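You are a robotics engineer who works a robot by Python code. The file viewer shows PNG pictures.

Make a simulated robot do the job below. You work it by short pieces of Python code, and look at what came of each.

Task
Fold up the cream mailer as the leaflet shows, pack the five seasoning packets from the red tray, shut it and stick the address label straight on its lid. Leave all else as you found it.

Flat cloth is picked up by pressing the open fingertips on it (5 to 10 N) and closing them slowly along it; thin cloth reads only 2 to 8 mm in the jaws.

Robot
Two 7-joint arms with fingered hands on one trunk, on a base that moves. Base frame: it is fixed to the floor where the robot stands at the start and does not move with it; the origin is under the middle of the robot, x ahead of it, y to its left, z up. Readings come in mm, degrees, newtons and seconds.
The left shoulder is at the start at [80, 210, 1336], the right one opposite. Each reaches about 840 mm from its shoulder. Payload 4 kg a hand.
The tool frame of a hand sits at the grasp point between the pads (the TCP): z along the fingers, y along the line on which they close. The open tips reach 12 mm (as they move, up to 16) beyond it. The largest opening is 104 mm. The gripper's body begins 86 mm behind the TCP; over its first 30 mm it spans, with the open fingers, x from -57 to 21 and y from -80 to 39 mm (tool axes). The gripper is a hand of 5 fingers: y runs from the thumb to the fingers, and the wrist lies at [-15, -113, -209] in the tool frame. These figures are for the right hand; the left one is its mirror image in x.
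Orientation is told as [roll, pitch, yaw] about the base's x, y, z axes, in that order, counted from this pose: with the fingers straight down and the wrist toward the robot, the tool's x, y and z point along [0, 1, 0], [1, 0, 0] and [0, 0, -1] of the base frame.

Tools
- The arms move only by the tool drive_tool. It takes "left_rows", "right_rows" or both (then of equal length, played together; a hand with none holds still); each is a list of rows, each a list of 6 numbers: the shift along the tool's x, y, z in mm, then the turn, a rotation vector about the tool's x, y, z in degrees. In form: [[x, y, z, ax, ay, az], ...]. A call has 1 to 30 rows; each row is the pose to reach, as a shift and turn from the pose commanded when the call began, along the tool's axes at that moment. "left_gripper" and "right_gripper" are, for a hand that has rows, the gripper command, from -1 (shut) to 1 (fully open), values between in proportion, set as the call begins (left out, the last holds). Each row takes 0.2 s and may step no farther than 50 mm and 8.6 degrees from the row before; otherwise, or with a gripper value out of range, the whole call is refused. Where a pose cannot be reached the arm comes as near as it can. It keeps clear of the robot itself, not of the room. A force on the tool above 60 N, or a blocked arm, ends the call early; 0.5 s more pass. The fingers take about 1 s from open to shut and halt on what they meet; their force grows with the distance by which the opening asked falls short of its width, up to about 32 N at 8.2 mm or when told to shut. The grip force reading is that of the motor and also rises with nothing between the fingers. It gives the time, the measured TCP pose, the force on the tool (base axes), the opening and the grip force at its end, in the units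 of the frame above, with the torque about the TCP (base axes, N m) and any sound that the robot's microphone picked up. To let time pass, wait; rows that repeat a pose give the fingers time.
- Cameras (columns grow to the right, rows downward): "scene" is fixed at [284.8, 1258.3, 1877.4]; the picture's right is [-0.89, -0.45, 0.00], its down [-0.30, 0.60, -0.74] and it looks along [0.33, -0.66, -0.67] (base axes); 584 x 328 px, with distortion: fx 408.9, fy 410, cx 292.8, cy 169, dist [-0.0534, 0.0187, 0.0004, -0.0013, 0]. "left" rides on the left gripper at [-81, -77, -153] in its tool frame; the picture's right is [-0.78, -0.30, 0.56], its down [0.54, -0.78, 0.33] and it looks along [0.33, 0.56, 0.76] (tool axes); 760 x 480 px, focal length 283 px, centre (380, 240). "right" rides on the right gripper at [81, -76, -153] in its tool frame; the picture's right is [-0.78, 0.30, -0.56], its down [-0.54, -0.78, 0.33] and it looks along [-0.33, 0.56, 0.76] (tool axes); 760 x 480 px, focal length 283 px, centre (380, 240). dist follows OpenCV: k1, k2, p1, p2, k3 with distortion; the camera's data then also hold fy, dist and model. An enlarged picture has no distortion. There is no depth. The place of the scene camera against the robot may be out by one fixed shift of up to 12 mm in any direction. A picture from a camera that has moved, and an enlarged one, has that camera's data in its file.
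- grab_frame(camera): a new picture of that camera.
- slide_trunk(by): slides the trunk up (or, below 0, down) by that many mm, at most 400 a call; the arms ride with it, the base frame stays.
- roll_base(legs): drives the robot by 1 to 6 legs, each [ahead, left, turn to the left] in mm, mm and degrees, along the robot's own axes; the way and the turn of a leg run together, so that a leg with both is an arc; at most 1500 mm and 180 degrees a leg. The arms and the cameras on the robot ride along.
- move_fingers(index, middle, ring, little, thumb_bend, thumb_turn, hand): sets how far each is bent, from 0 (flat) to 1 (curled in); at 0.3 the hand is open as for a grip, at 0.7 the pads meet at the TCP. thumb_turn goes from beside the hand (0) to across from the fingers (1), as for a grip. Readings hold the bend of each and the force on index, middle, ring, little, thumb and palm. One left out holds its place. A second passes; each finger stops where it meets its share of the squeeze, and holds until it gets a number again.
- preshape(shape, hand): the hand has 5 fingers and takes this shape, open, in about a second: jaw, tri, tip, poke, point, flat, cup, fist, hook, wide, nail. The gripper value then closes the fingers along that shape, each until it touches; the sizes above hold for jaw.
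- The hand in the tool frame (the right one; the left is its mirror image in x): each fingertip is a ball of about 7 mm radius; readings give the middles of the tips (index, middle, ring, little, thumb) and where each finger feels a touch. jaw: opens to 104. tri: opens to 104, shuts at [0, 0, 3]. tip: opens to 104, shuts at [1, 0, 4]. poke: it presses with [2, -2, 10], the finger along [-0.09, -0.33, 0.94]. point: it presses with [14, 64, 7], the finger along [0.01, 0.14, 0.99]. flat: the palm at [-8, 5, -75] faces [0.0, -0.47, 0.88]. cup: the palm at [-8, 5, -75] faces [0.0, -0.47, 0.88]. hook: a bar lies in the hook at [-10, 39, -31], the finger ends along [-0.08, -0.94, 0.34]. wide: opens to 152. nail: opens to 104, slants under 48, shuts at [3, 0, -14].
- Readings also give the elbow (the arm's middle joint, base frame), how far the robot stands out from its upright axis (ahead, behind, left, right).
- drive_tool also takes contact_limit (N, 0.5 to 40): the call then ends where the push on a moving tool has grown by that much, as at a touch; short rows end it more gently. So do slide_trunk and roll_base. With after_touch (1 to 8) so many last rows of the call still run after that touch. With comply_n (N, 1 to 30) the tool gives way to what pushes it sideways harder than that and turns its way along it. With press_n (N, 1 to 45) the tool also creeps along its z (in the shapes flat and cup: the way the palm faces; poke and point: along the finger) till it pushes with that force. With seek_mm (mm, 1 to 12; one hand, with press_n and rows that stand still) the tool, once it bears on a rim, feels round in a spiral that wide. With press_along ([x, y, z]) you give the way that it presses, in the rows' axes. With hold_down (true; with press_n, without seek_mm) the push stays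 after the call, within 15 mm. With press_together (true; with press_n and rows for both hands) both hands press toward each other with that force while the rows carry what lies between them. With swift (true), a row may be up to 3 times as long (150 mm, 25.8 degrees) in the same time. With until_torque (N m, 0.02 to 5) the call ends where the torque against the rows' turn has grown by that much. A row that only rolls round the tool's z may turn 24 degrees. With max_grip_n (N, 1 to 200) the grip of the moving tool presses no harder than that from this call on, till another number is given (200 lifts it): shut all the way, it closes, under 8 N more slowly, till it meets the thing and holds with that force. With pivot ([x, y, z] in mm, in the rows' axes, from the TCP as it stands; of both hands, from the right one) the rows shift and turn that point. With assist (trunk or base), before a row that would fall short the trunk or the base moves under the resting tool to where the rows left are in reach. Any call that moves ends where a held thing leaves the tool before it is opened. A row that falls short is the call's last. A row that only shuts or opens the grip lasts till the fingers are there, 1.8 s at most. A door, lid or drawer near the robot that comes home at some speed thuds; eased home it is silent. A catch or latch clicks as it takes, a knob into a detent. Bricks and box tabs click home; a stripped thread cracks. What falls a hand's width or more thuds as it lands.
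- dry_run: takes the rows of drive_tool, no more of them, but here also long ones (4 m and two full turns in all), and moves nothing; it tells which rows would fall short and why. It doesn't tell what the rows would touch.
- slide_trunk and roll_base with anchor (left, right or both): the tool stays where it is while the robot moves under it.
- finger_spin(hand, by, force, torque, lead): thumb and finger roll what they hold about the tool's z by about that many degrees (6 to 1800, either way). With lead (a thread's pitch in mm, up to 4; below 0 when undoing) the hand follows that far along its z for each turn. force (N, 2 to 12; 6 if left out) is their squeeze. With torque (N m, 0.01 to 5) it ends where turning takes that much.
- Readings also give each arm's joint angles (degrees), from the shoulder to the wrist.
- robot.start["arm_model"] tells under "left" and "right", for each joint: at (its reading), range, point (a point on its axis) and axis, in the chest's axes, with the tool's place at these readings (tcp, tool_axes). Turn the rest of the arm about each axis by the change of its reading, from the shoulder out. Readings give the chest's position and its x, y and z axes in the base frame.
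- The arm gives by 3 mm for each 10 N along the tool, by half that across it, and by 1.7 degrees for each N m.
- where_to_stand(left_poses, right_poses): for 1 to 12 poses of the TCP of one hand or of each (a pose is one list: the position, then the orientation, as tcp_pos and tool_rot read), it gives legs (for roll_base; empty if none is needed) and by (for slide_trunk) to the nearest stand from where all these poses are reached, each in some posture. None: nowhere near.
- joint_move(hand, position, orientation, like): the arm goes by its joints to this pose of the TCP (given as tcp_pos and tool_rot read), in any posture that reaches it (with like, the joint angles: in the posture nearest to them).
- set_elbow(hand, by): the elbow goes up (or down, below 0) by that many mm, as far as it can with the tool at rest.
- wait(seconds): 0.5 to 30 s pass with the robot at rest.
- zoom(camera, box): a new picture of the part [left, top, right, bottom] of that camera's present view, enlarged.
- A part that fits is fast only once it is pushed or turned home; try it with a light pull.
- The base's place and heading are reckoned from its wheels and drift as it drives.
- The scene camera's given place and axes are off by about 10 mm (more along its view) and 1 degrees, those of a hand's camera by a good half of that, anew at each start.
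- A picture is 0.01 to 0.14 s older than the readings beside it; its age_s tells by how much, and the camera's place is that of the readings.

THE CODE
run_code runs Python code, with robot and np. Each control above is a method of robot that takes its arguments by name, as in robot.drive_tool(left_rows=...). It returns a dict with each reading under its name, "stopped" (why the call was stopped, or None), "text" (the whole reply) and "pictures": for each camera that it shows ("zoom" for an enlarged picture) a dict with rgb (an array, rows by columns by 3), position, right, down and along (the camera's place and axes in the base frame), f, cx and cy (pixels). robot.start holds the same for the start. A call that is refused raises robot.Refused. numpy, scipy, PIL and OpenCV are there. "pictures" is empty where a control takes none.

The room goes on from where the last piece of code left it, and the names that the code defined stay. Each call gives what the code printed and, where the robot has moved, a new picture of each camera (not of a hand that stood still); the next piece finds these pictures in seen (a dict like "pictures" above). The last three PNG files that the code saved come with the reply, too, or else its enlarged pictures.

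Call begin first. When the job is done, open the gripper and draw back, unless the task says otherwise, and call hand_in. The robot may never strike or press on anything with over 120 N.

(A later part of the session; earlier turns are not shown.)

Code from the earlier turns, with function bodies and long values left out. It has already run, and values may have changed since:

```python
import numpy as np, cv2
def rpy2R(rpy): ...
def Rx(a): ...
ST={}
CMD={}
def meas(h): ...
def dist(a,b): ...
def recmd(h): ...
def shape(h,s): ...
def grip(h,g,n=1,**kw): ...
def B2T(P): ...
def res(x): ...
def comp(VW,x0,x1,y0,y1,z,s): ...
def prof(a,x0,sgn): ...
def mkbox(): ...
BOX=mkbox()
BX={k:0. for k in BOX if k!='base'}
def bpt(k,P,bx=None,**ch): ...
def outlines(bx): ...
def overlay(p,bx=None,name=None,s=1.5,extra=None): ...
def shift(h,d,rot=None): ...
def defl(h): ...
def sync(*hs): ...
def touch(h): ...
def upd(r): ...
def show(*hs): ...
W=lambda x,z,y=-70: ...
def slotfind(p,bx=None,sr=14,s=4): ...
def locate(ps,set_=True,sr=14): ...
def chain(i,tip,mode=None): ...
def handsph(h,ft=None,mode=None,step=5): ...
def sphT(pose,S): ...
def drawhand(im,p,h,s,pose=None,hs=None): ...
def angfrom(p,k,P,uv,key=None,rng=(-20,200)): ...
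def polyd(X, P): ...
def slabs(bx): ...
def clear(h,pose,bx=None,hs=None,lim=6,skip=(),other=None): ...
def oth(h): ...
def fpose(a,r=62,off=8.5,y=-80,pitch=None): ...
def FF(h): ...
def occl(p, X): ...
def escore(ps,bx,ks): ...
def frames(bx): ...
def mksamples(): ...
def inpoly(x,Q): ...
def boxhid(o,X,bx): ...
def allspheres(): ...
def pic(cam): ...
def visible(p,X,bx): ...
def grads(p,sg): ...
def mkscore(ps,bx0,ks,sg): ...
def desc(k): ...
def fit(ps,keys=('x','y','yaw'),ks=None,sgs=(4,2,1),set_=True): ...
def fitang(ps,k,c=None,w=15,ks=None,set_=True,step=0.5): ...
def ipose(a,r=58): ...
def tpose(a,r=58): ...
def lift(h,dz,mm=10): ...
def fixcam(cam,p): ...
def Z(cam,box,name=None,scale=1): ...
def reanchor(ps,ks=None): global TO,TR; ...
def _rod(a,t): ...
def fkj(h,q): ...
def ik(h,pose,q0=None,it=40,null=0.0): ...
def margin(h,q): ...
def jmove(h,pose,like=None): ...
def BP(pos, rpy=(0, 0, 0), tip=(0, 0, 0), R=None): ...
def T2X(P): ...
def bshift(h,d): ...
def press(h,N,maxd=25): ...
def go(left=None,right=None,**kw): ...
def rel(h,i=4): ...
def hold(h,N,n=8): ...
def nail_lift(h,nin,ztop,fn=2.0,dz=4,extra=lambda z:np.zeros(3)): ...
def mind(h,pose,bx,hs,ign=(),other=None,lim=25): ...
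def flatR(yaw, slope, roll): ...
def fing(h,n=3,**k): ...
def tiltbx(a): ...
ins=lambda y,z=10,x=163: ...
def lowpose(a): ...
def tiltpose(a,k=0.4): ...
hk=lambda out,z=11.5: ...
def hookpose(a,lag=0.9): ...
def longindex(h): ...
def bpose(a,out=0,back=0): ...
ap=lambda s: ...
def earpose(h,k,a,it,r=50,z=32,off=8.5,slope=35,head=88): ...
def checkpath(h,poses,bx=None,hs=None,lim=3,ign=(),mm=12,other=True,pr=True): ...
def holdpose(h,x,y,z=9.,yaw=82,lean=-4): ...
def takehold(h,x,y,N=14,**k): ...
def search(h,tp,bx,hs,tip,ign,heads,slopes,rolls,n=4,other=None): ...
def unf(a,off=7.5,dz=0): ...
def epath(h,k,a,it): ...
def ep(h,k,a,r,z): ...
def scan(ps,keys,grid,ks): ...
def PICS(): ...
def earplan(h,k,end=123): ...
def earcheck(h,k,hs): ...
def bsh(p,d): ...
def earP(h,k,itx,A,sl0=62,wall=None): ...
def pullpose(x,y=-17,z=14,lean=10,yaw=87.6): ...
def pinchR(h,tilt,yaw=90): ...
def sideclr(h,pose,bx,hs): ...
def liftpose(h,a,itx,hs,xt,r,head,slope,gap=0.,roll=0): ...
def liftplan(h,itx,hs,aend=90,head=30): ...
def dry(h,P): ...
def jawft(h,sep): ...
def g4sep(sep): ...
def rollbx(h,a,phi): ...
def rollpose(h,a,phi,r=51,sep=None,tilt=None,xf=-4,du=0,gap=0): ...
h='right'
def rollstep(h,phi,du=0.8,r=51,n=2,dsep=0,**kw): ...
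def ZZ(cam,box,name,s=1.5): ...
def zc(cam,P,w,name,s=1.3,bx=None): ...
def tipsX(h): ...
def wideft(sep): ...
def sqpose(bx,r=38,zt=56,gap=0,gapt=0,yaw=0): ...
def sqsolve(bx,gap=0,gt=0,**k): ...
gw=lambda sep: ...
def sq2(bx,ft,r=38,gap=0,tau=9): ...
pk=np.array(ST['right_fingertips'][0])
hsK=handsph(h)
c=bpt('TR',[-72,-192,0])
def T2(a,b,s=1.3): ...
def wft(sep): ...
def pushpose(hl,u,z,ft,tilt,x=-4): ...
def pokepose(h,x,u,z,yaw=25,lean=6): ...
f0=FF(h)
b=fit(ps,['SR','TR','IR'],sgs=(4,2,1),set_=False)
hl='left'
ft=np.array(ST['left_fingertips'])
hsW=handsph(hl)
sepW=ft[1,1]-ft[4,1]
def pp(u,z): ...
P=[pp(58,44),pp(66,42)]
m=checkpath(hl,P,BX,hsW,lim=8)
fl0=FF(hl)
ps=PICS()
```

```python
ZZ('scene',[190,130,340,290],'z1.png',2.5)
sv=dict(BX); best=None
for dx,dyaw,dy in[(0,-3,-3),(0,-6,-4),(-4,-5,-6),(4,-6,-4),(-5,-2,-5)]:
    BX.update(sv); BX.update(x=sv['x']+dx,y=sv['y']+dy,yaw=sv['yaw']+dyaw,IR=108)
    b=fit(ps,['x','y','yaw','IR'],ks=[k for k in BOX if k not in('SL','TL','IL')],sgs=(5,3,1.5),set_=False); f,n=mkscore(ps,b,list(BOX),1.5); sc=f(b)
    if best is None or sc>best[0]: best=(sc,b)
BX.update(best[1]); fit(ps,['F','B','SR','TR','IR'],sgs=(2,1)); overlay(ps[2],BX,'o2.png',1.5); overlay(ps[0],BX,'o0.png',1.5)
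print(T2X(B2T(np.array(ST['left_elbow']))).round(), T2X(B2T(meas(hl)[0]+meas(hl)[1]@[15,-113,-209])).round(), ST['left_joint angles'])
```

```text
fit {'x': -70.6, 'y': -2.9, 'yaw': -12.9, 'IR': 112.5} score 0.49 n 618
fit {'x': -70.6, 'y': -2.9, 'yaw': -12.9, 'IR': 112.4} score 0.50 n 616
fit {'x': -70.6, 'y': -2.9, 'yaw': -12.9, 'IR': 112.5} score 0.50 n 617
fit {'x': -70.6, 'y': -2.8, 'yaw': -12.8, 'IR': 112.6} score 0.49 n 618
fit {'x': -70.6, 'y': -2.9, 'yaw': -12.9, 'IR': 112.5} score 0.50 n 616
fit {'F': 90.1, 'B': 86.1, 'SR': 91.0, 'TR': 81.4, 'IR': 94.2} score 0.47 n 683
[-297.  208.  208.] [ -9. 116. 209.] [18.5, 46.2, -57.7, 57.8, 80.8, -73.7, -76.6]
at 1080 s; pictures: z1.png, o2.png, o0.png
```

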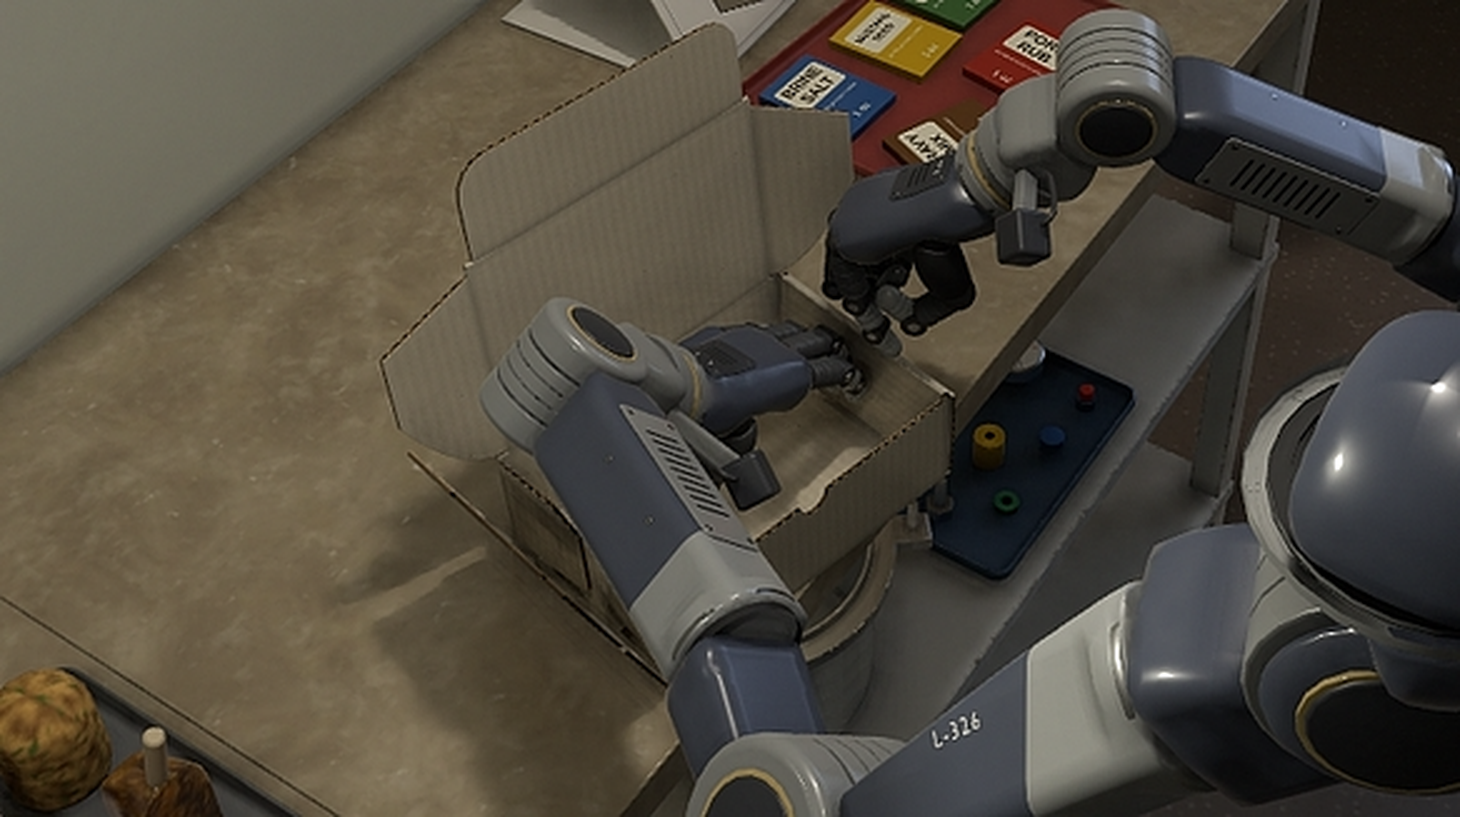

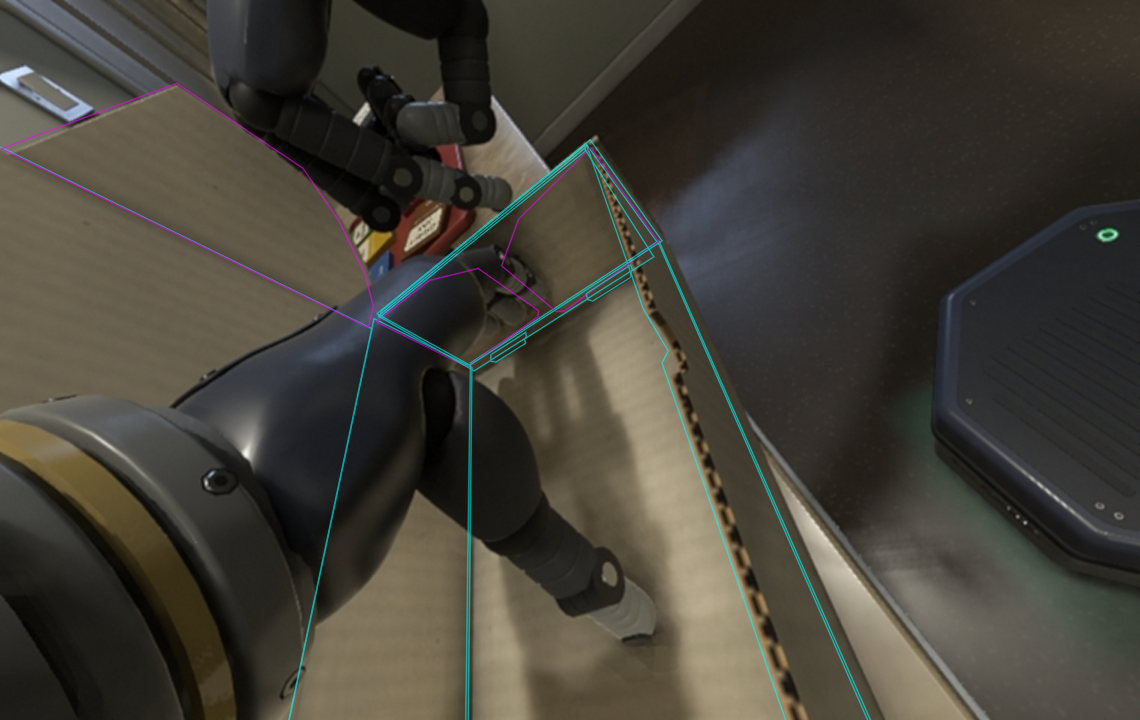

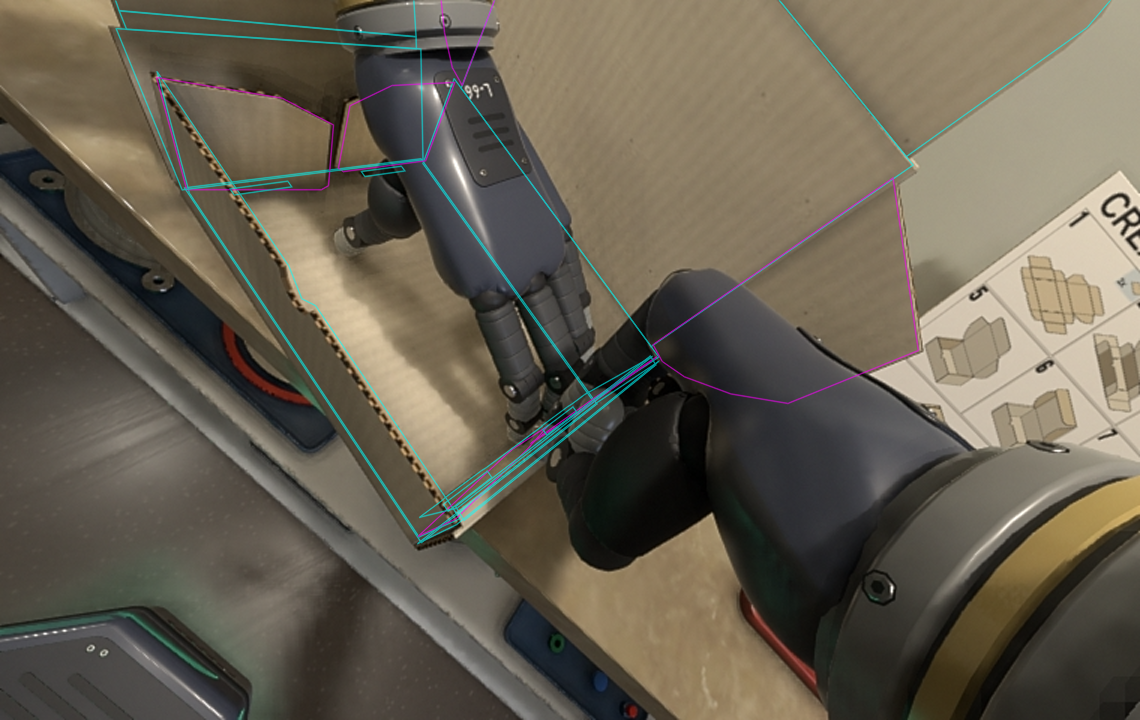

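```python
print(tipsX(h)[0].round(1),tipsX(hl)[[0,1,4]].round(1).tolist())
print(np.round(chain(2,np.array([-25.3,-6.8,-55.1])),1).tolist()); print(np.round(chain(1,np.array([-8.9,-3.8,-46.9])),1).tolist()); print(np.round(chain(3,np.array([-36.2,-8,-61.1])),1).tolist())
print(np.round(chain(0,np.array([8.3,10.5,4])),1).tolist(),np.round(chain(4,np.array([0.3,-10.5,3])),1).tolist())
p=pic('left')
zb=zc('left',B2T(meas(h)[0]+meas(h)[1]@[0,10,-30]),90,'z2.png',1.5)
```

```text
[ -27.9 -108.7   83.1] [[-7.5, -97.9, 36.9], [9.2, -96.3, 33.8], [-17.8, 51.5, 15.1]]
[[-28.0, 26.0, -82.0], [-26.2, 26.8, -37.0], [-25.0, 0.9, -37.7], [-25.3, -6.8, -55.1]]
[[-10.0, 30.0, -79.0], [-9.3, 32.2, -31.1], [-8.8, 5.2, -30.2], [-8.9, -3.8, -46.9]]
[[-45.0, 18.0, -85.0], [-39.8, 21.2, -50.5], [-35.9, 2.7, -47.9], [-36.2, -8.0, -61.1]]
[[10.0, 27.0, -81.0], [9.1, 25.9, -37.0], [8.7, 19.7, -14.9], [8.3, 10.5, 4.0]] [[13.0, -25.0, -101.0], [9.7, -30.4, -51.4], [5.2, -24.4, -17.2], [0.3, -10.5, 3.0]]
(im, p, h, s, pose=None, hs=None)
at 1080 s; pictures: z2.png
```

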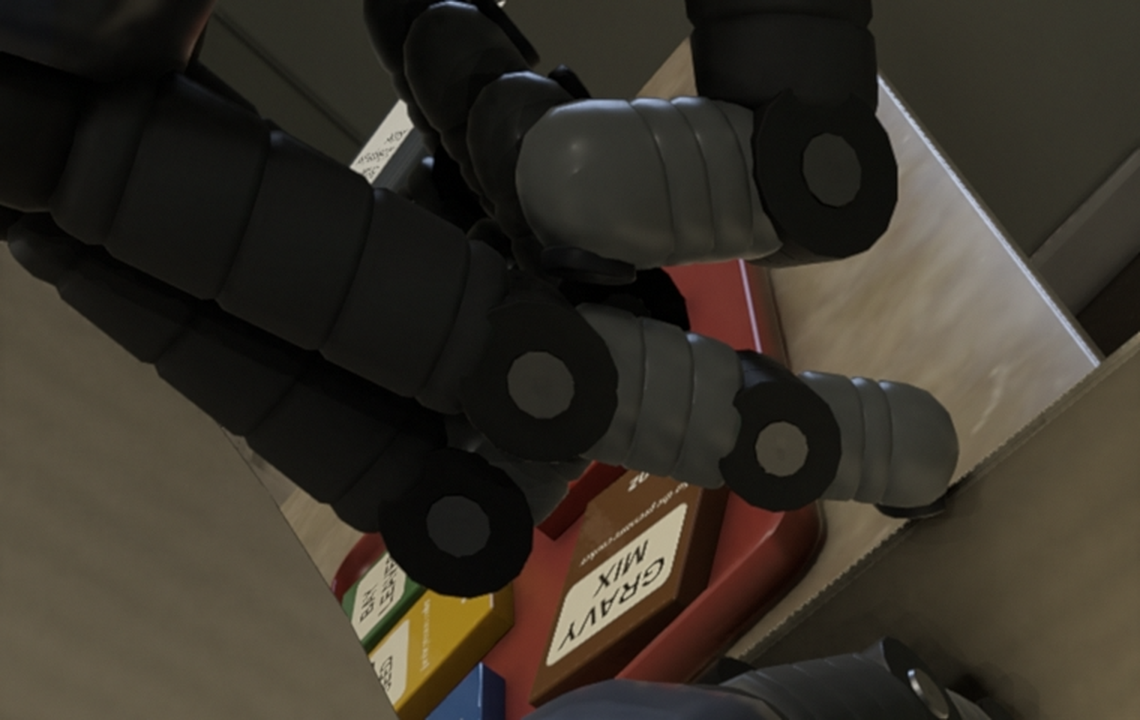

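```python
recmd(hl); go(left=bsh(CMD[hl],[0,12,2]),left_gripper=0.55,mm=4,hold=1); grip(hl,0.1,3); ft=np.array(ST['left_fingertips'])
p=holdpose('left',-10,34,15); print(checkpath(hl,[p],BX,lim=8,ign=[('*','base'),('*','table')])); go(left=p,mm=8,hold=3)
go(left=[CMD[hl]]*10,press_n=18); go(left=CMD[hl],hold=2); print(FF(hl),ST['left_finger forces'])
recmd(h); lift(h,12,4); lift(h,45,15); shape(h,'tri'); grip(h,g4sep(68),3); ftT=np.array(ST['right_fingertips']); print(ftT)
ps=PICS(); BX.update(SR=85,TR=40,IR=100); fit(ps,['x','y','yaw'],sgs=(3,2,1)); fit(ps,['F','B','SR','TR','IR'],sgs=(3,2,1)); overlay(ps[2],BX,'o2.png',1.5); overlay(ps[0],BX,'o0.png',1.5)
def trift(h,sep):
    ft=np.array([[8.3,sep/2+.3,4.6],[-8.5,sep/2-.4,4.1],[-25.3,-6.8,-55.1],[-36.2,-8,-61.1],[0.4,-sep/2,3.]])
    if h=='left': ft[:,0]*=-1
    return ft
def tripose(h,phi,r,tau,du=0,x=-4,sep=None,T=None):
    s=1 if h=='left' else -1; S='L' if s>0 else 'R'; T=np.interp(phi,[130,180],[42,64]) if T is None else T; bx=dict(BX,**{'S'+S:90,'T'+S:T,'I'+S:phi-T})
    f=T2X(bpt('I'+S,[x,s*(193+r),-7.9],bx))
    if sep is None: sep=(123.4+du-s*f[1])/np.cos(np.radians(tau))
    ft=trift(h,sep); return BP(f,R=pinchR(h,tau),tip=(ft[0]+ft[1])/2),sep,bx
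for phi,r,tau in((135,38,10),(150,36,6),(165,34,4),(180,31,4),(180,34,4)):
    p,sp,bx=tripose(h,phi,r,tau); print(phi,round(sp),T2X(B2T(p[0])).round(),{k:v for k,v in clear(h,p,bx,handsph(h,trift(h,sp)),lim=6,other=oth(h)).items() if k[1][0]!='e'},round(margin(h,ik(h,p)[0])))
```

```text
path left 4 min 7.9 {('th2', 'eFL'): (7.9, 3), ('th1', 'eFL'): (7.9, 3)} ikerr 0.1 q [ 25.  47. -60.  63.  74. -75. -75.]
7.9
  !off left [5.1 0.5]
[-1.8  1.2 16.7] [7.4, 0.4, 0.1, 0.0, 8.6, 0.0]
[[  7.8  33.1   4.2]
 [ -8.7  34.    4.2]
 [-24.9  -6.7 -55.4]
 [-37.3  -8.1 -60.9]
 [  0.3 -34.3   2.7]]
fit {'x': -69.2, 'y': -0.2, 'yaw': -13.2} score 0.41 n 831
fit {'F': 90.3, 'B': 86.3, 'SR': 84.2, 'TR': 37.8, 'IR': 98.0} score 0.44 n 840
135 45 [  -4. -102.   55.] {('th2', 'SR'): 0.3, ('md2', 'IR'): -0.7, ('ix2', 'IR'): -0.5} 45
150 37 [  -4. -105.   51.] {('th2', 'SR'): 0.2, ('rg2', 'TR'): 3.8, ('rg1', 'TR'): 3.8, ('md2', 'IR'): -0.8, ('rg2', 'IR'): 3.8, ('rg1', 'IR'): 3.8, ('ix2', 'IR'): -0.4} 44
165 29 [  -4. -109.   48.] {('th2', 'SR'): 0.2, ('rg2', 'SR'): 5.5, ('rg1', 'SR'): 5.5, ('rg2', 'TR'): 1.3, ('rg1', 'TR'): 1.3, ('md2', 'IR'): -0.9, ('rg2', 'IR'): 1.3, ('rg1', 'IR'): 1.3, ('ix2', 'IR'): -0.3} 43
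180 21 [  -4. -113.   47.] {('md2', 'SR'): 4.8, ('th2', 'SR'): 0.2, ('rg2', 'SR'): 4.4, ('rg1', 'SR'): 4.4, ('ix2', 'SR'): 5.5, ('rg2', 'TR'): 2.8, ('rg1', 'TR'): 1.6, ('md2', 'IR'): -1.0, ('ix1', 'IR'): 5.4, ('th2', 'IR'): 5.9, ('rg2', 'IR'): 2.8, ('rg1', 'IR'): 1.6, ('ix2', 'IR'): -0.2} 43
180 21 [  -4. -113.   44.] {('md2', 'SR'): 4.8, ('th2', 'SR'): 0.2, ('rg2', 'SR'): 1.4, ('rg1', 'SR'): 1.4, ('ix2', 'SR'): 5.5, ('rg2', 'TR'): 0.1, ('rg1', 'TR'): -1.4, ('md2', 'IR'): -1.0, ('ix1', 'IR'): 5.4, ('th2', 'IR'): 5.9, ('rg2', 'IR'): 0.3, ('rg1', 'IR'): -1.4, ('ix2', 'IR'): -0.2} 43
at 1094 s; pictures: scene, right, left, o2.png, o0.png
```

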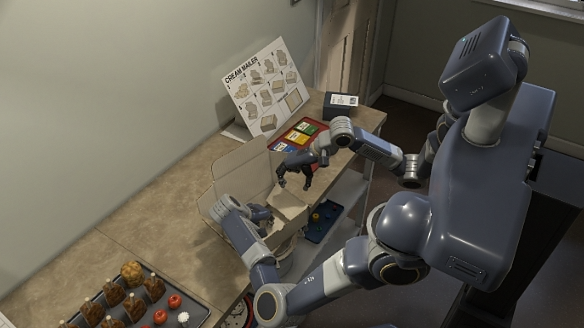

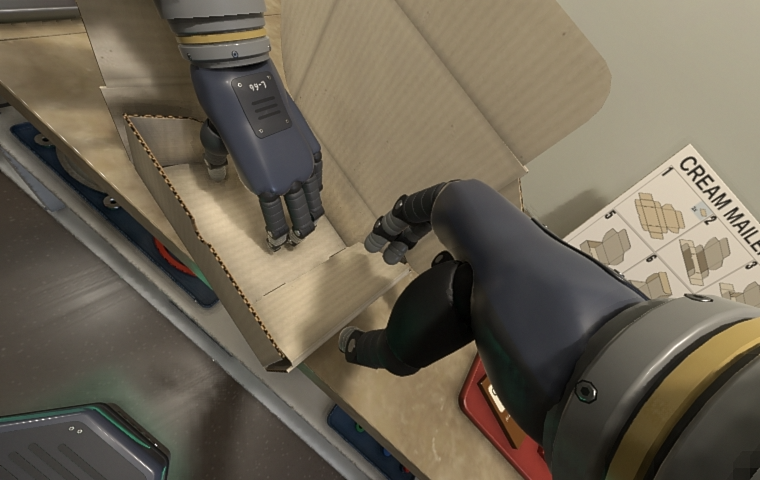

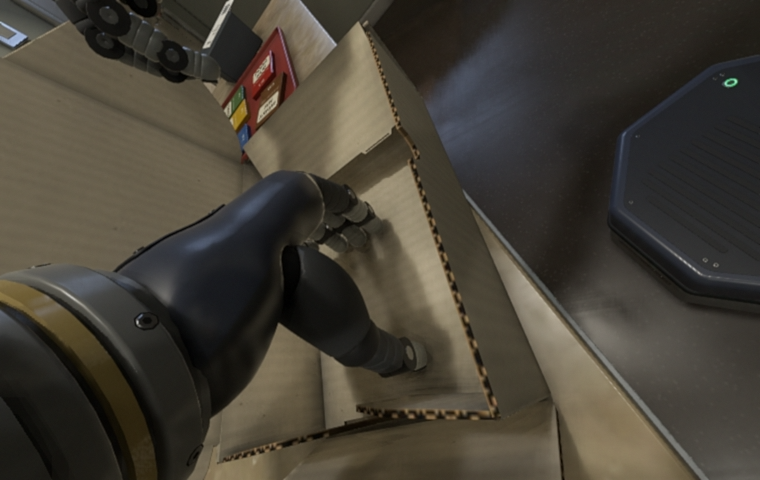

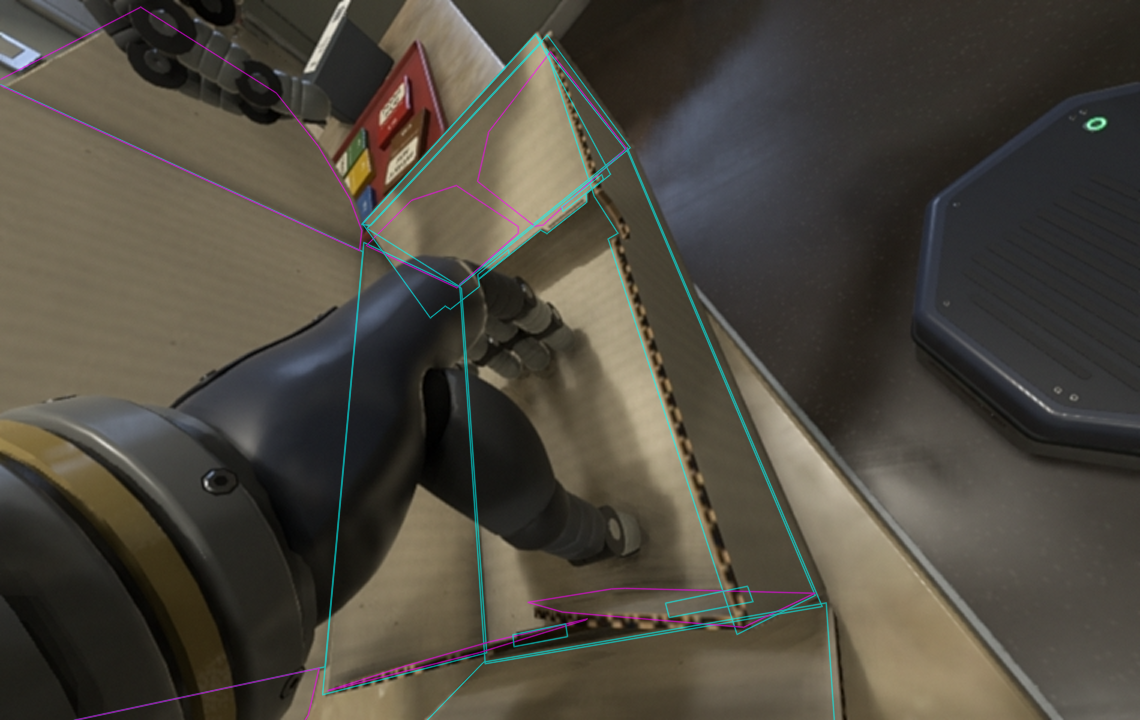

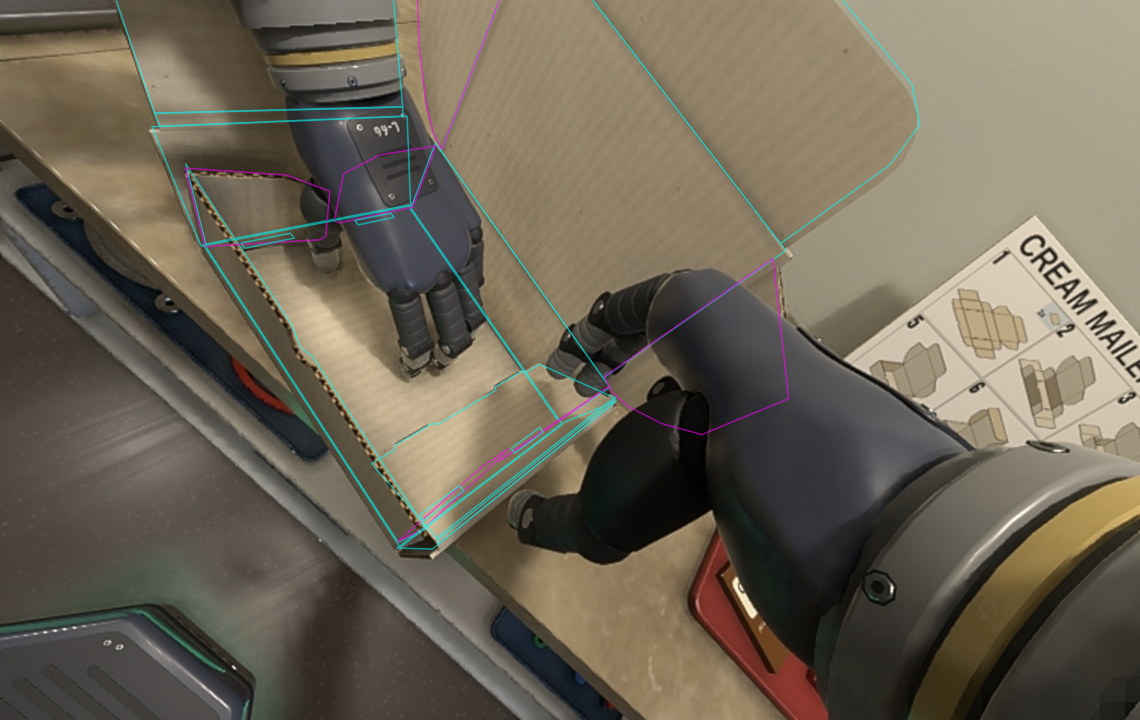

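```python
hsT=handsph(h); c=bpt('TR',[-72,-192,0])
p1,sp,bx=tripose(h,135,38,10,du=1); pa=bsh(p1,[0,-1,4]); P=[bsh(pa,[-5,0,65]),bsh(pa,[0,0,30]),pa]
m=checkpath(h,P,BX,hsT,lim=10)
if m>2:
    go(right=P[0],mm=15,deg=7); go(right=P[1:],mm=8,hold=3); sync(h); f0=FF(h)
    for phi,r,tau,ds in((135,38,10,6),(138,38,9,0),(152,36,6,0),(165,34,4,0),(175,32,4,0),(180,31,4,-3)):
        p,sp,bx=tripose(h,phi,r,tau,du=0.8)
        rr=go(right=p,right_gripper=g4sep(sp+ds),mm=4,deg=3,hold=2); print(phi,round(sp+ds),(FF(h)-f0).round(1),ST[h+'_finger forces'],tipsX(h)[[0,1,4]].round(1).tolist())
        if rr['stopped']: break
zb=zc('left',bpt('base',[-20,-108,0]),50,'z2.png',1.3); za=zc('right',c,40,'z1.png',1.3); zb=zc('left',bpt('base',[10,-112,70]),60,'z3.png',1.3)
```

```text
path right 18 min 6.3 {('th2', 'SR'): (6.3, 15), ('th2', 'TR'): (6.3, 15), ('palm', 'DR'): (9.6, 17)} ikerr 0.3 q [ 37.  38. -59.  79.  72. -73. -60.]
  sync right [1.5 0.4]
135 52 [-0.8 -2.6 -1.4] [0.1, 0.0, 0.0, 0.1, 0.7, 0.0] [[-8.9, -82.1, 55.0], [8.5, -82.7, 56.3], [-0.7, -124.9, 48.3]]
138 45 [-1.1 -5.9 -0.8] [0.0, 0.3, 0.0, 0.0, 3.6, 0.1] [[-9.7, -86.6, 52.9], [7.7, -86.1, 50.9], [-0.9, -122.9, 48.2]]
152 37 [-1.8 -6.5  1.2] [0.3, 0.4, 0.0, 0.0, 2.7, 0.0] [[-10.6, -90.0, 49.3], [6.2, -89.7, 48.3], [-2.3, -121.8, 47.3]]
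165 30 [-1.4 -4.7  1.2] [0.3, 1.0, 0.0, 0.1, 3.8, 0.1] [[-10.3, -97.0, 44.3], [6.0, -96.6, 46.3], [-2.1, -121.7, 43.7]]
175 24 [ 0.3 -2.3 -0.4] [5.1, 6.6, 0.0, 0.0, 14.0, 0.0] [[-9.4, -100.2, 43.2], [6.8, -100.1, 43.3], [-0.9, -118.8, 43.2]]
180 19 [ 0.5  0.4 -0.6] [9.7, 11.4, 0.1, 0.0, 19.5, 0.1] [[-11.7, -102.1, 44.3], [4.8, -102.0, 45.0], [-2.7, -119.1, 44.9]]
at 1107 s; pictures: scene, right, z2.png, z1.png, z3.png
```

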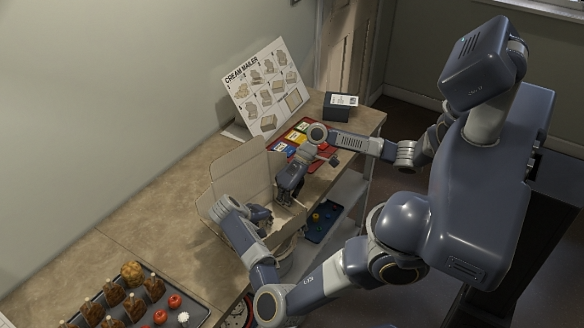

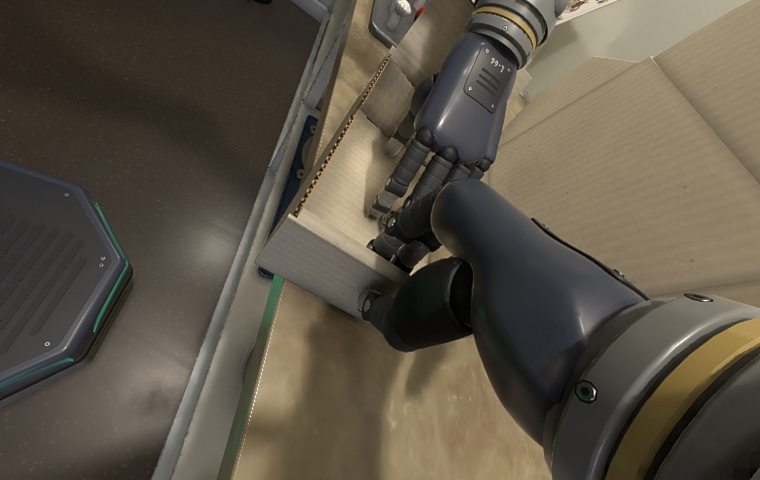

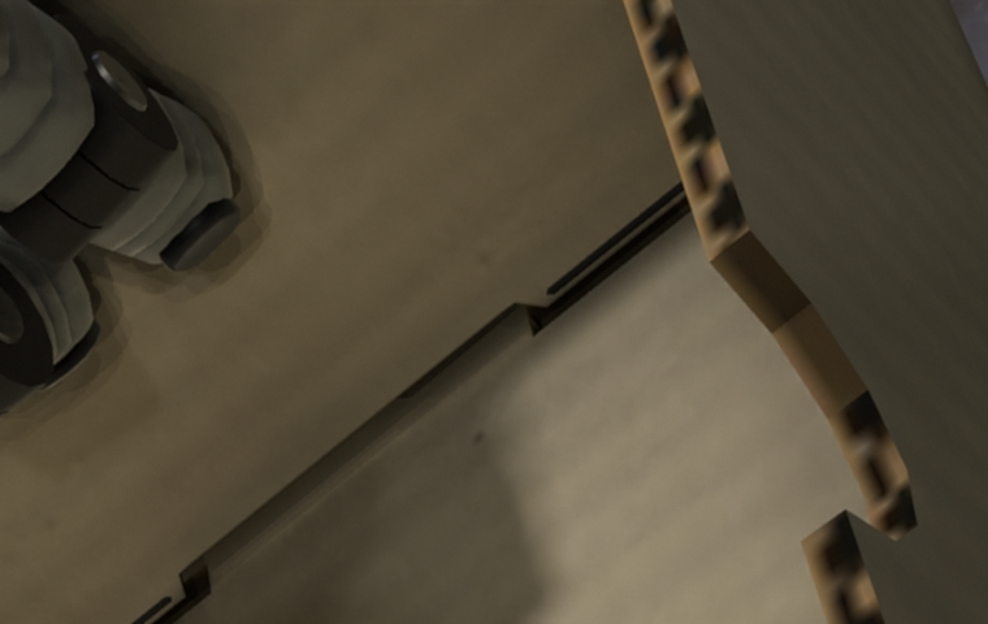

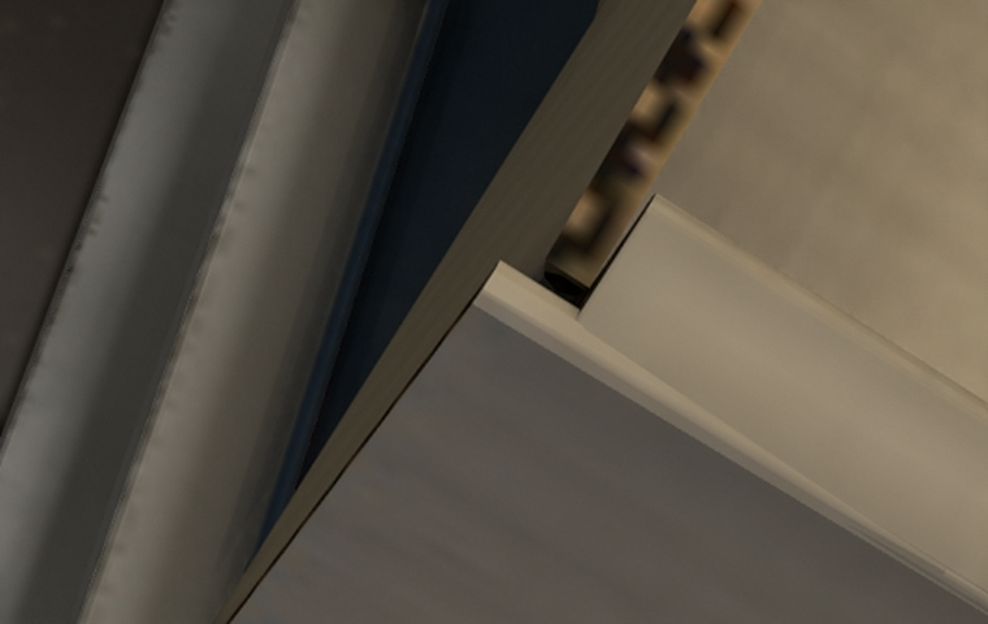

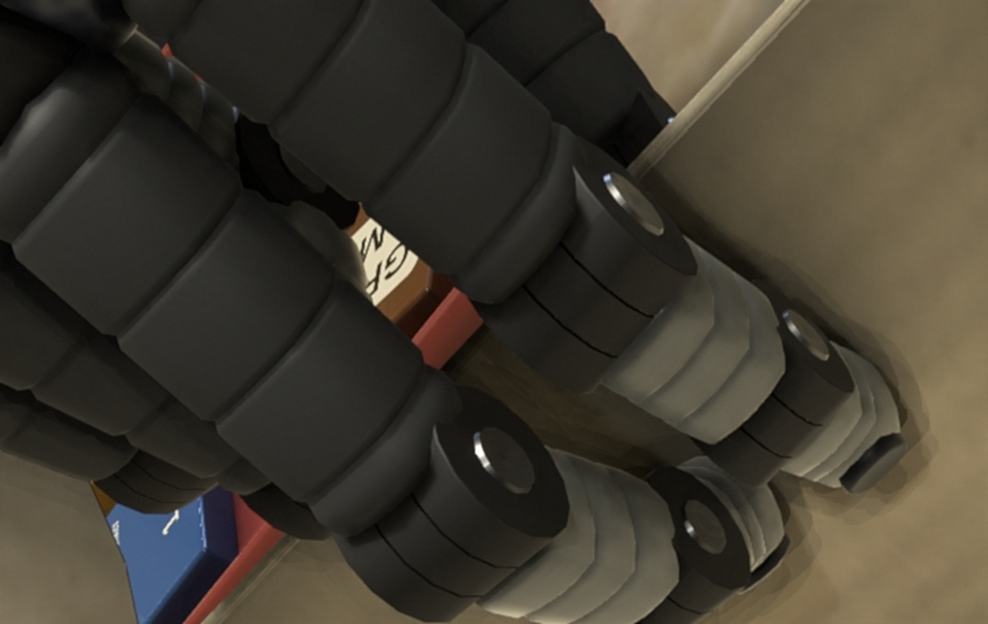

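```python
rr=go(right=CMD[h],right_gripper=g4sep(23),hold=3); print((FF(h)-f0).round(1),ST[h+'_finger forces'],tipsX(h)[[0,1,4]].round(1).tolist())
dn=(CMD[h][1].T@[0,0,-1.]).tolist()
for N in(10,18,26):
    rr=go(right=[CMD[h]]*8,press_n=N,press_along=dn); print(N,(FF(h)-f0).round(1),ST[h+'_finger forces'],tipsX(h)[[0,1,4]].round(1).tolist(),ST[h+'_fingertips'][2],ST.get(h+'_touch'))
    zb=zc('left',bpt('base',[-20,-108,0]),50,'z%d.png'%N,1.3)
    if 'click' in rr['text']: break
go(right=CMD[h],hold=2)
```

```text
[ 1.5  1.2 -0.7] [0.8, 1.9, 0.0, 0.0, 1.8, 0.0] [[-11.7, -97.9, 44.0], [6.1, -98.8, 43.5], [-3.1, -121.1, 44.4]]
10 [-0.3  0.1  6.7] [0.2, 1.5, 8.4, 0.0, 3.1, 0.0] [[-10.4, -99.9, 38.0], [7.1, -100.5, 38.8], [-1.3, -123.2, 37.4]] [-24.8, -5.1, -63.4] [None, [-8.6, 4.6, 2.2], [-27.2, 3.0, -36.1], None, [-0.4, -3.8, 2.2]]
18 [-2.  -1.3 16.2] [0.0, 1.0, 18.0, 0.0, 0.4, 0.0] [[-9.8, -98.6, 38.7], [5.8, -99.9, 38.2], [-2.3, -123.1, 37.4]] [-24.1, -7.4, -61.0] [None, [-9.1, 5.9, 4.1], [-28.4, 6.1, -32.9], None, [0.4, -2.6, 4.3]]
26 [-2.5 -0.9 23.9] [0.0, 0.8, 24.7, 0.1, 0.8, 0.0] [[-8.2, -97.5, 37.5], [7.4, -98.7, 37.1], [-0.6, -122.1, 36.0]] [-24.2, -7.0, -62.0] [None, [-7.9, 4.5, 4.3], [-27.7, 5.3, -34.0], None, [-0.5, -5.0, 4.0]]
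  !off right [8.7 2. ]
at 1115 s; pictures: scene, right, z10.png, z18.png, z26.png
```

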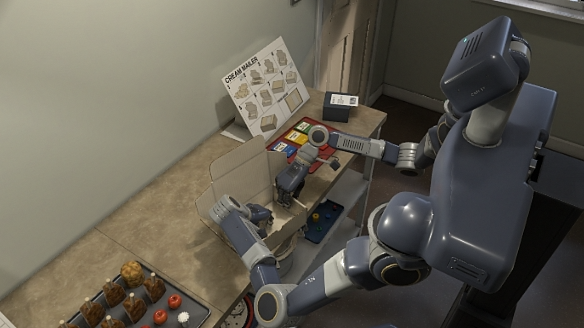

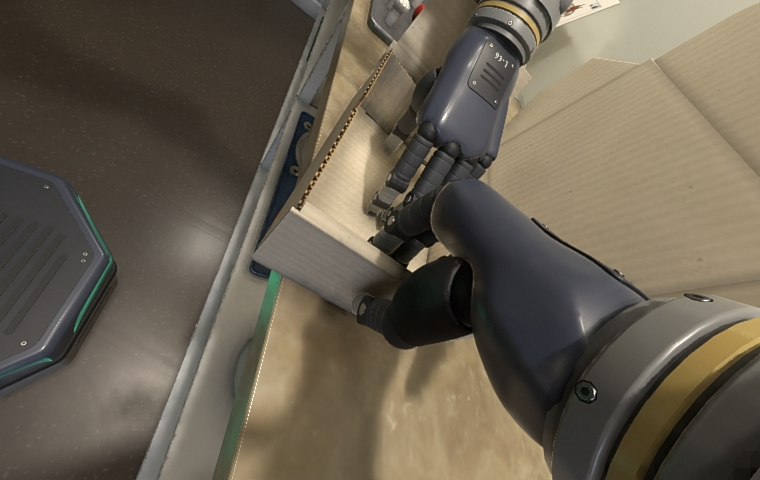

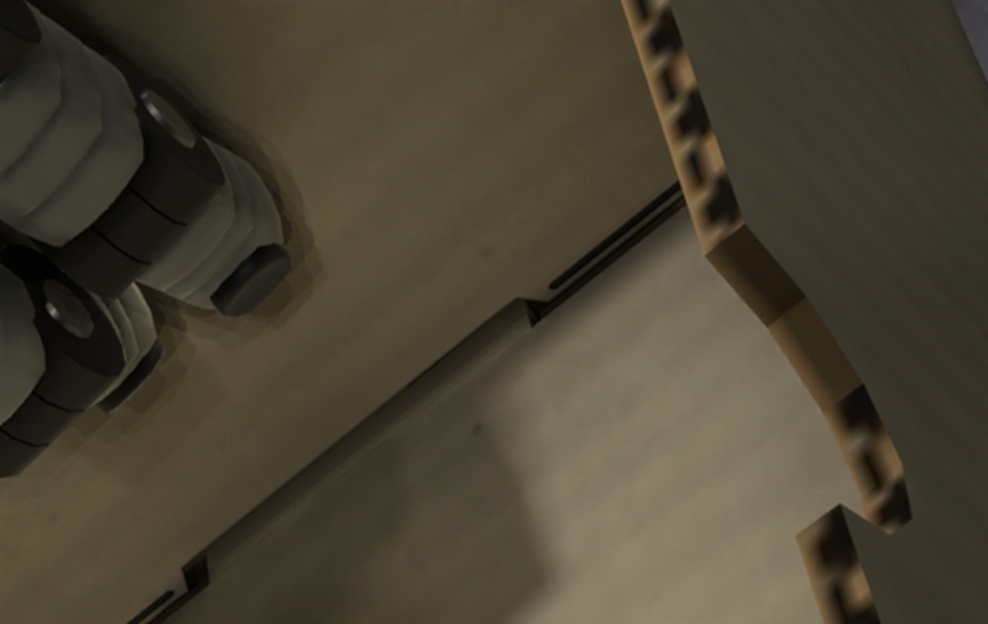

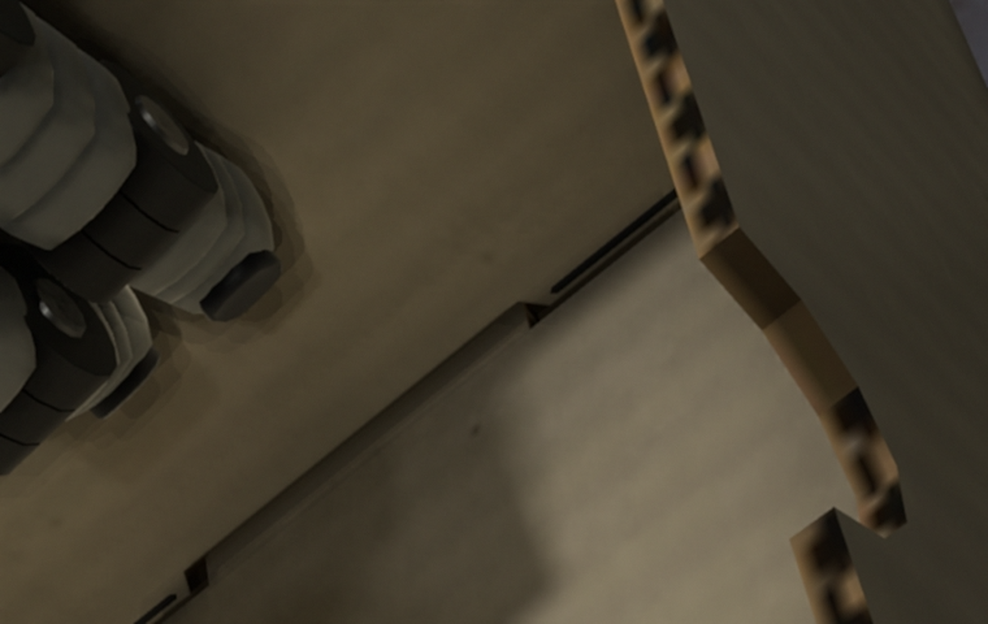

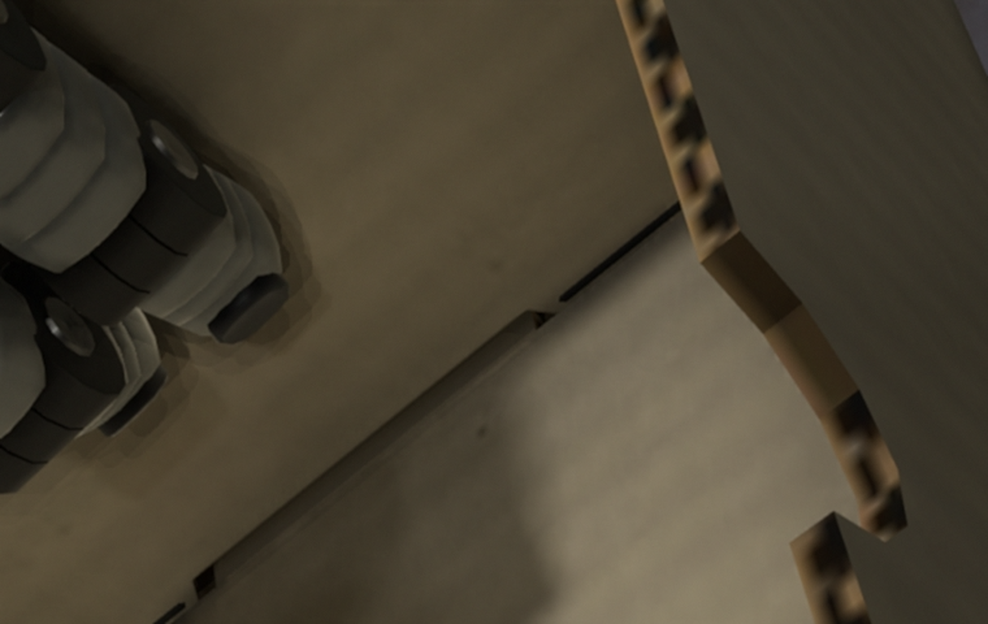

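```python
rr=go(right=bsh(CMD[h],[0,-1.5,0]),right_gripper=g4sep(19.5),hold=4); print((FF(h)-f0).round(1),ST[h+'_finger forces'],tipsX(h)[[0,1,4]].round(1).tolist())
zb=zc('left',bpt('base',[-20,-108,0]),50,'z1.png',1.3)
if 'click' not in rr['text']:
    rr=go(right=[CMD[h]]*8,press_n=34,press_along=dn); print((FF(h)-f0).round(1),ST[h+'_finger forces'],tipsX(h)[[0,1,4]].round(1).tolist(),ST[h+'_fingertips'][2],ST.get(h+'_touch'))
    go(right=CMD[h],hold=1)
zb=zc('left',bpt('base',[-20,-108,0]),50,'z2.png',1.3); za=zc('right',c,40,'z3.png',1.3)
```

```text
!off right [7.7 1.6]
[ 0.   3.  24.1] [3.3, 4.7, 19.8, 0.0, 14.4, 0.0] [[-10.3, -101.0, 35.9], [6.5, -101.2, 36.1], [-1.3, -120.9, 35.0]]
[ 1.8  5.1 31.8] [3.3, 5.0, 32.2, 0.0, 17.0, 0.1] [[-9.0, -100.8, 35.6], [7.3, -100.6, 35.7], [-1.2, -118.9, 33.0]] [-26.2, -2.7, -66.2] [[7.9, 2.8, 2.1], [-8.9, 3.0, 1.9], [-27.6, 3.3, -36.1], None, [-0.1, -6.7, 3.2]]
  !!resync right [12.7  2. ]
at 1119 s; pictures: scene, z1.png, z2.png, z3.png
```

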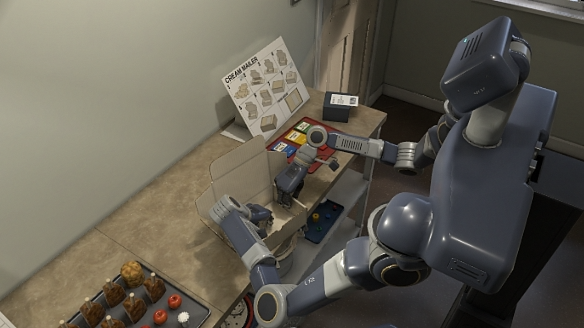

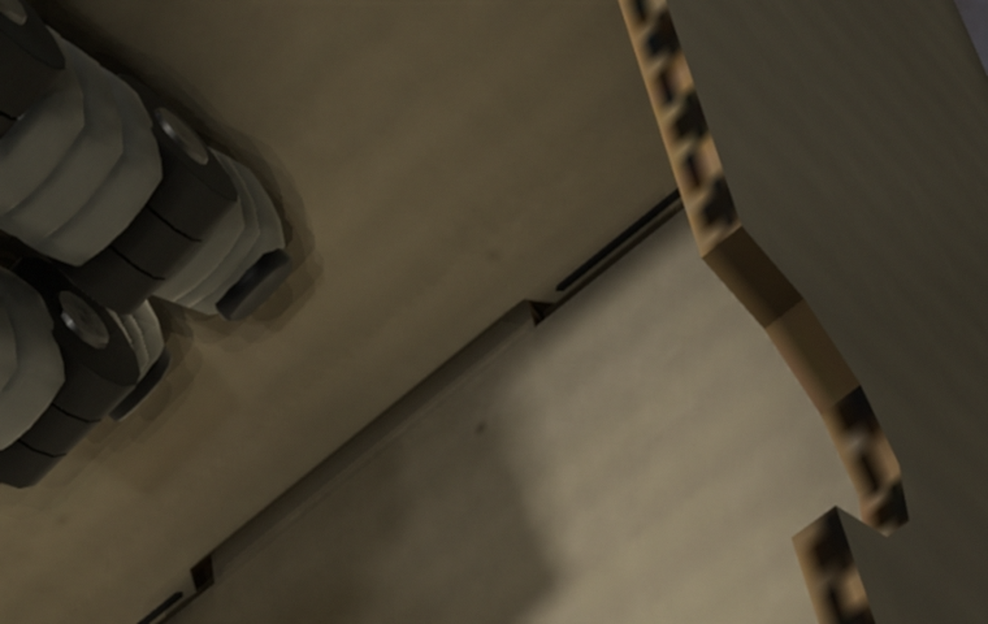

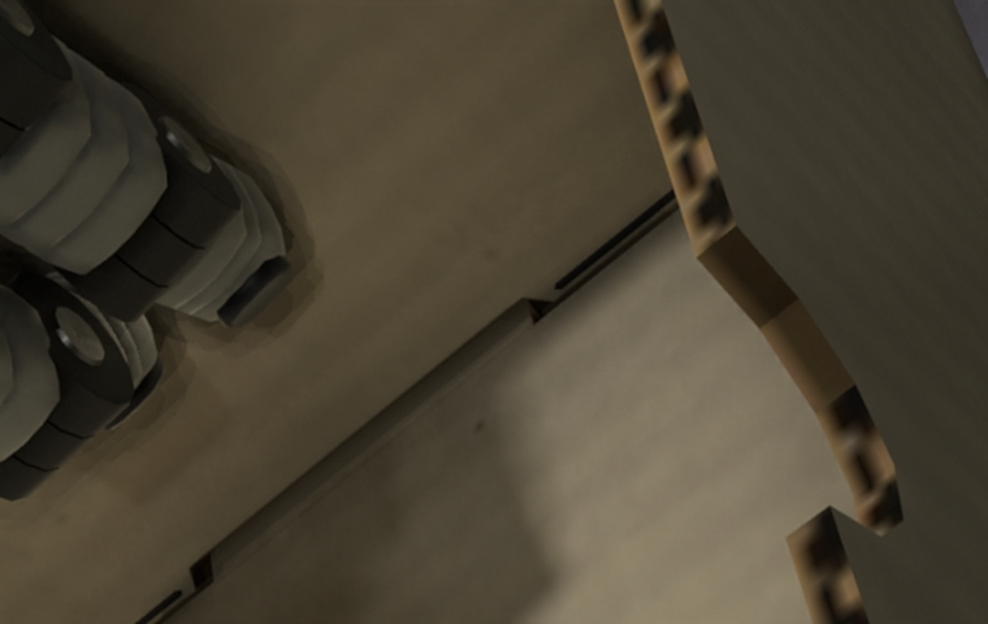

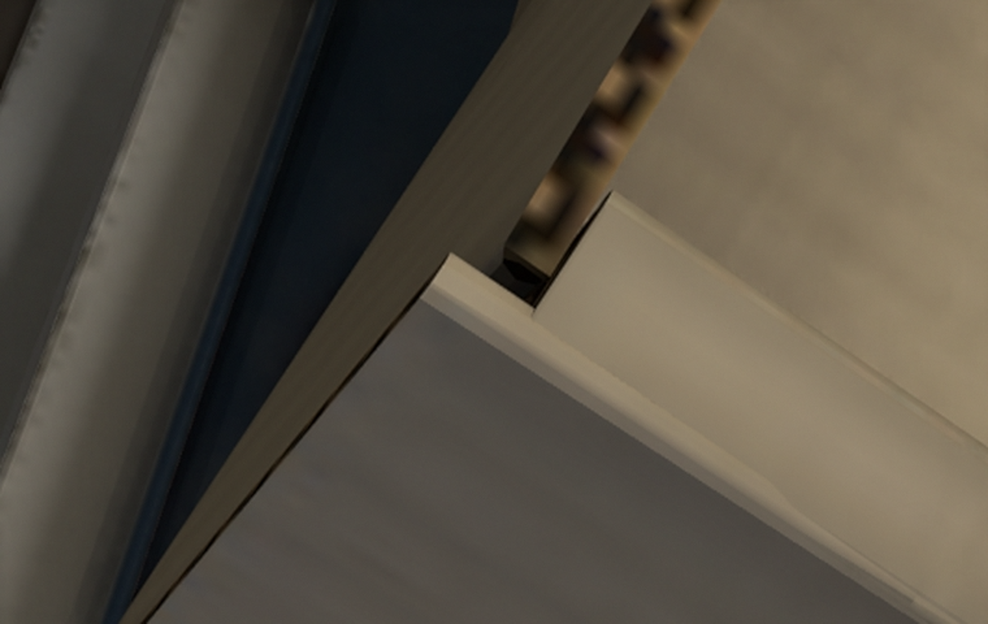

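```python
rr=go(right=bsh(CMD[h],[0,1.0,0]),right_gripper=g4sep(22.5),hold=3); print((FF(h)-f0).round(1),ST[h+'_finger forces'],tipsX(h)[[0,1,4]].round(1).tolist())
for i in range(3):
    rr=go(right=[CMD[h]]*18,press_n=39,press_along=dn); print((FF(h)-f0).round(1),ST[h+'_finger forces'],tipsX(h)[[0,1,4]].round(1).tolist(),ST[h+'_fingertips'][2],ST.get(h+'_touch'))
    if i!=1: zb=zc('left',bpt('base',[-25,-108,0]),28,'z%d.png'%i,1.3)
    if 'click' in rr['text']: break
za=zc('right',c,40,'z3.png',1.3)
```

```text
!off right [11.2  0.4]
[ 1.6  6.  31.1] [0.2, 0.5, 34.2, 0.0, 3.9, 0.1] [[-8.6, -99.8, 35.1], [8.7, -98.9, 36.5], [-0.6, -122.5, 34.5]]
[-0.2  4.  38.2] [1.8, 2.5, 43.1, 0.1, 10.1, 0.1] [[-8.1, -98.9, 33.3], [8.9, -100.7, 33.8], [-0.5, -119.4, 31.8]] [-24.8, -3.0, -66.1] [[8.2, 2.8, 3.7], [-8.8, 2.9, 1.3], [-27.5, 3.1, -35.7], None, [0.1, -6.7, 3.2]]
[-0.2  3.8 38.5] [1.9, 3.0, 44.4, 0.0, 13.4, 0.1] [[-7.9, -99.0, 33.3], [8.6, -99.9, 35.0], [0.7, -119.7, 31.5]] [-24.8, -3.0, -66.1] [[8.2, 2.4, 1.7], [-9.0, 3.3, 1.9], [-26.1, 3.3, -36.1], None, [0.1, -6.2, 3.0]]
[-1.1  1.9 38.9] [1.9, 2.3, 46.0, 0.1, 14.6, 0.0] [[-9.7, -100.8, 32.7], [9.0, -99.5, 36.7], [0.7, -119.7, 31.4]] [-24.8, -3.0, -66.1] [[8.8, 2.4, 1.4], [-9.5, 2.6, 1.0], [-27.4, 2.8, -36.0], None, [0.6, -6.2, 3.0]]
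at 1132 s; pictures: scene, z0.png, z2.png, z3.png
```

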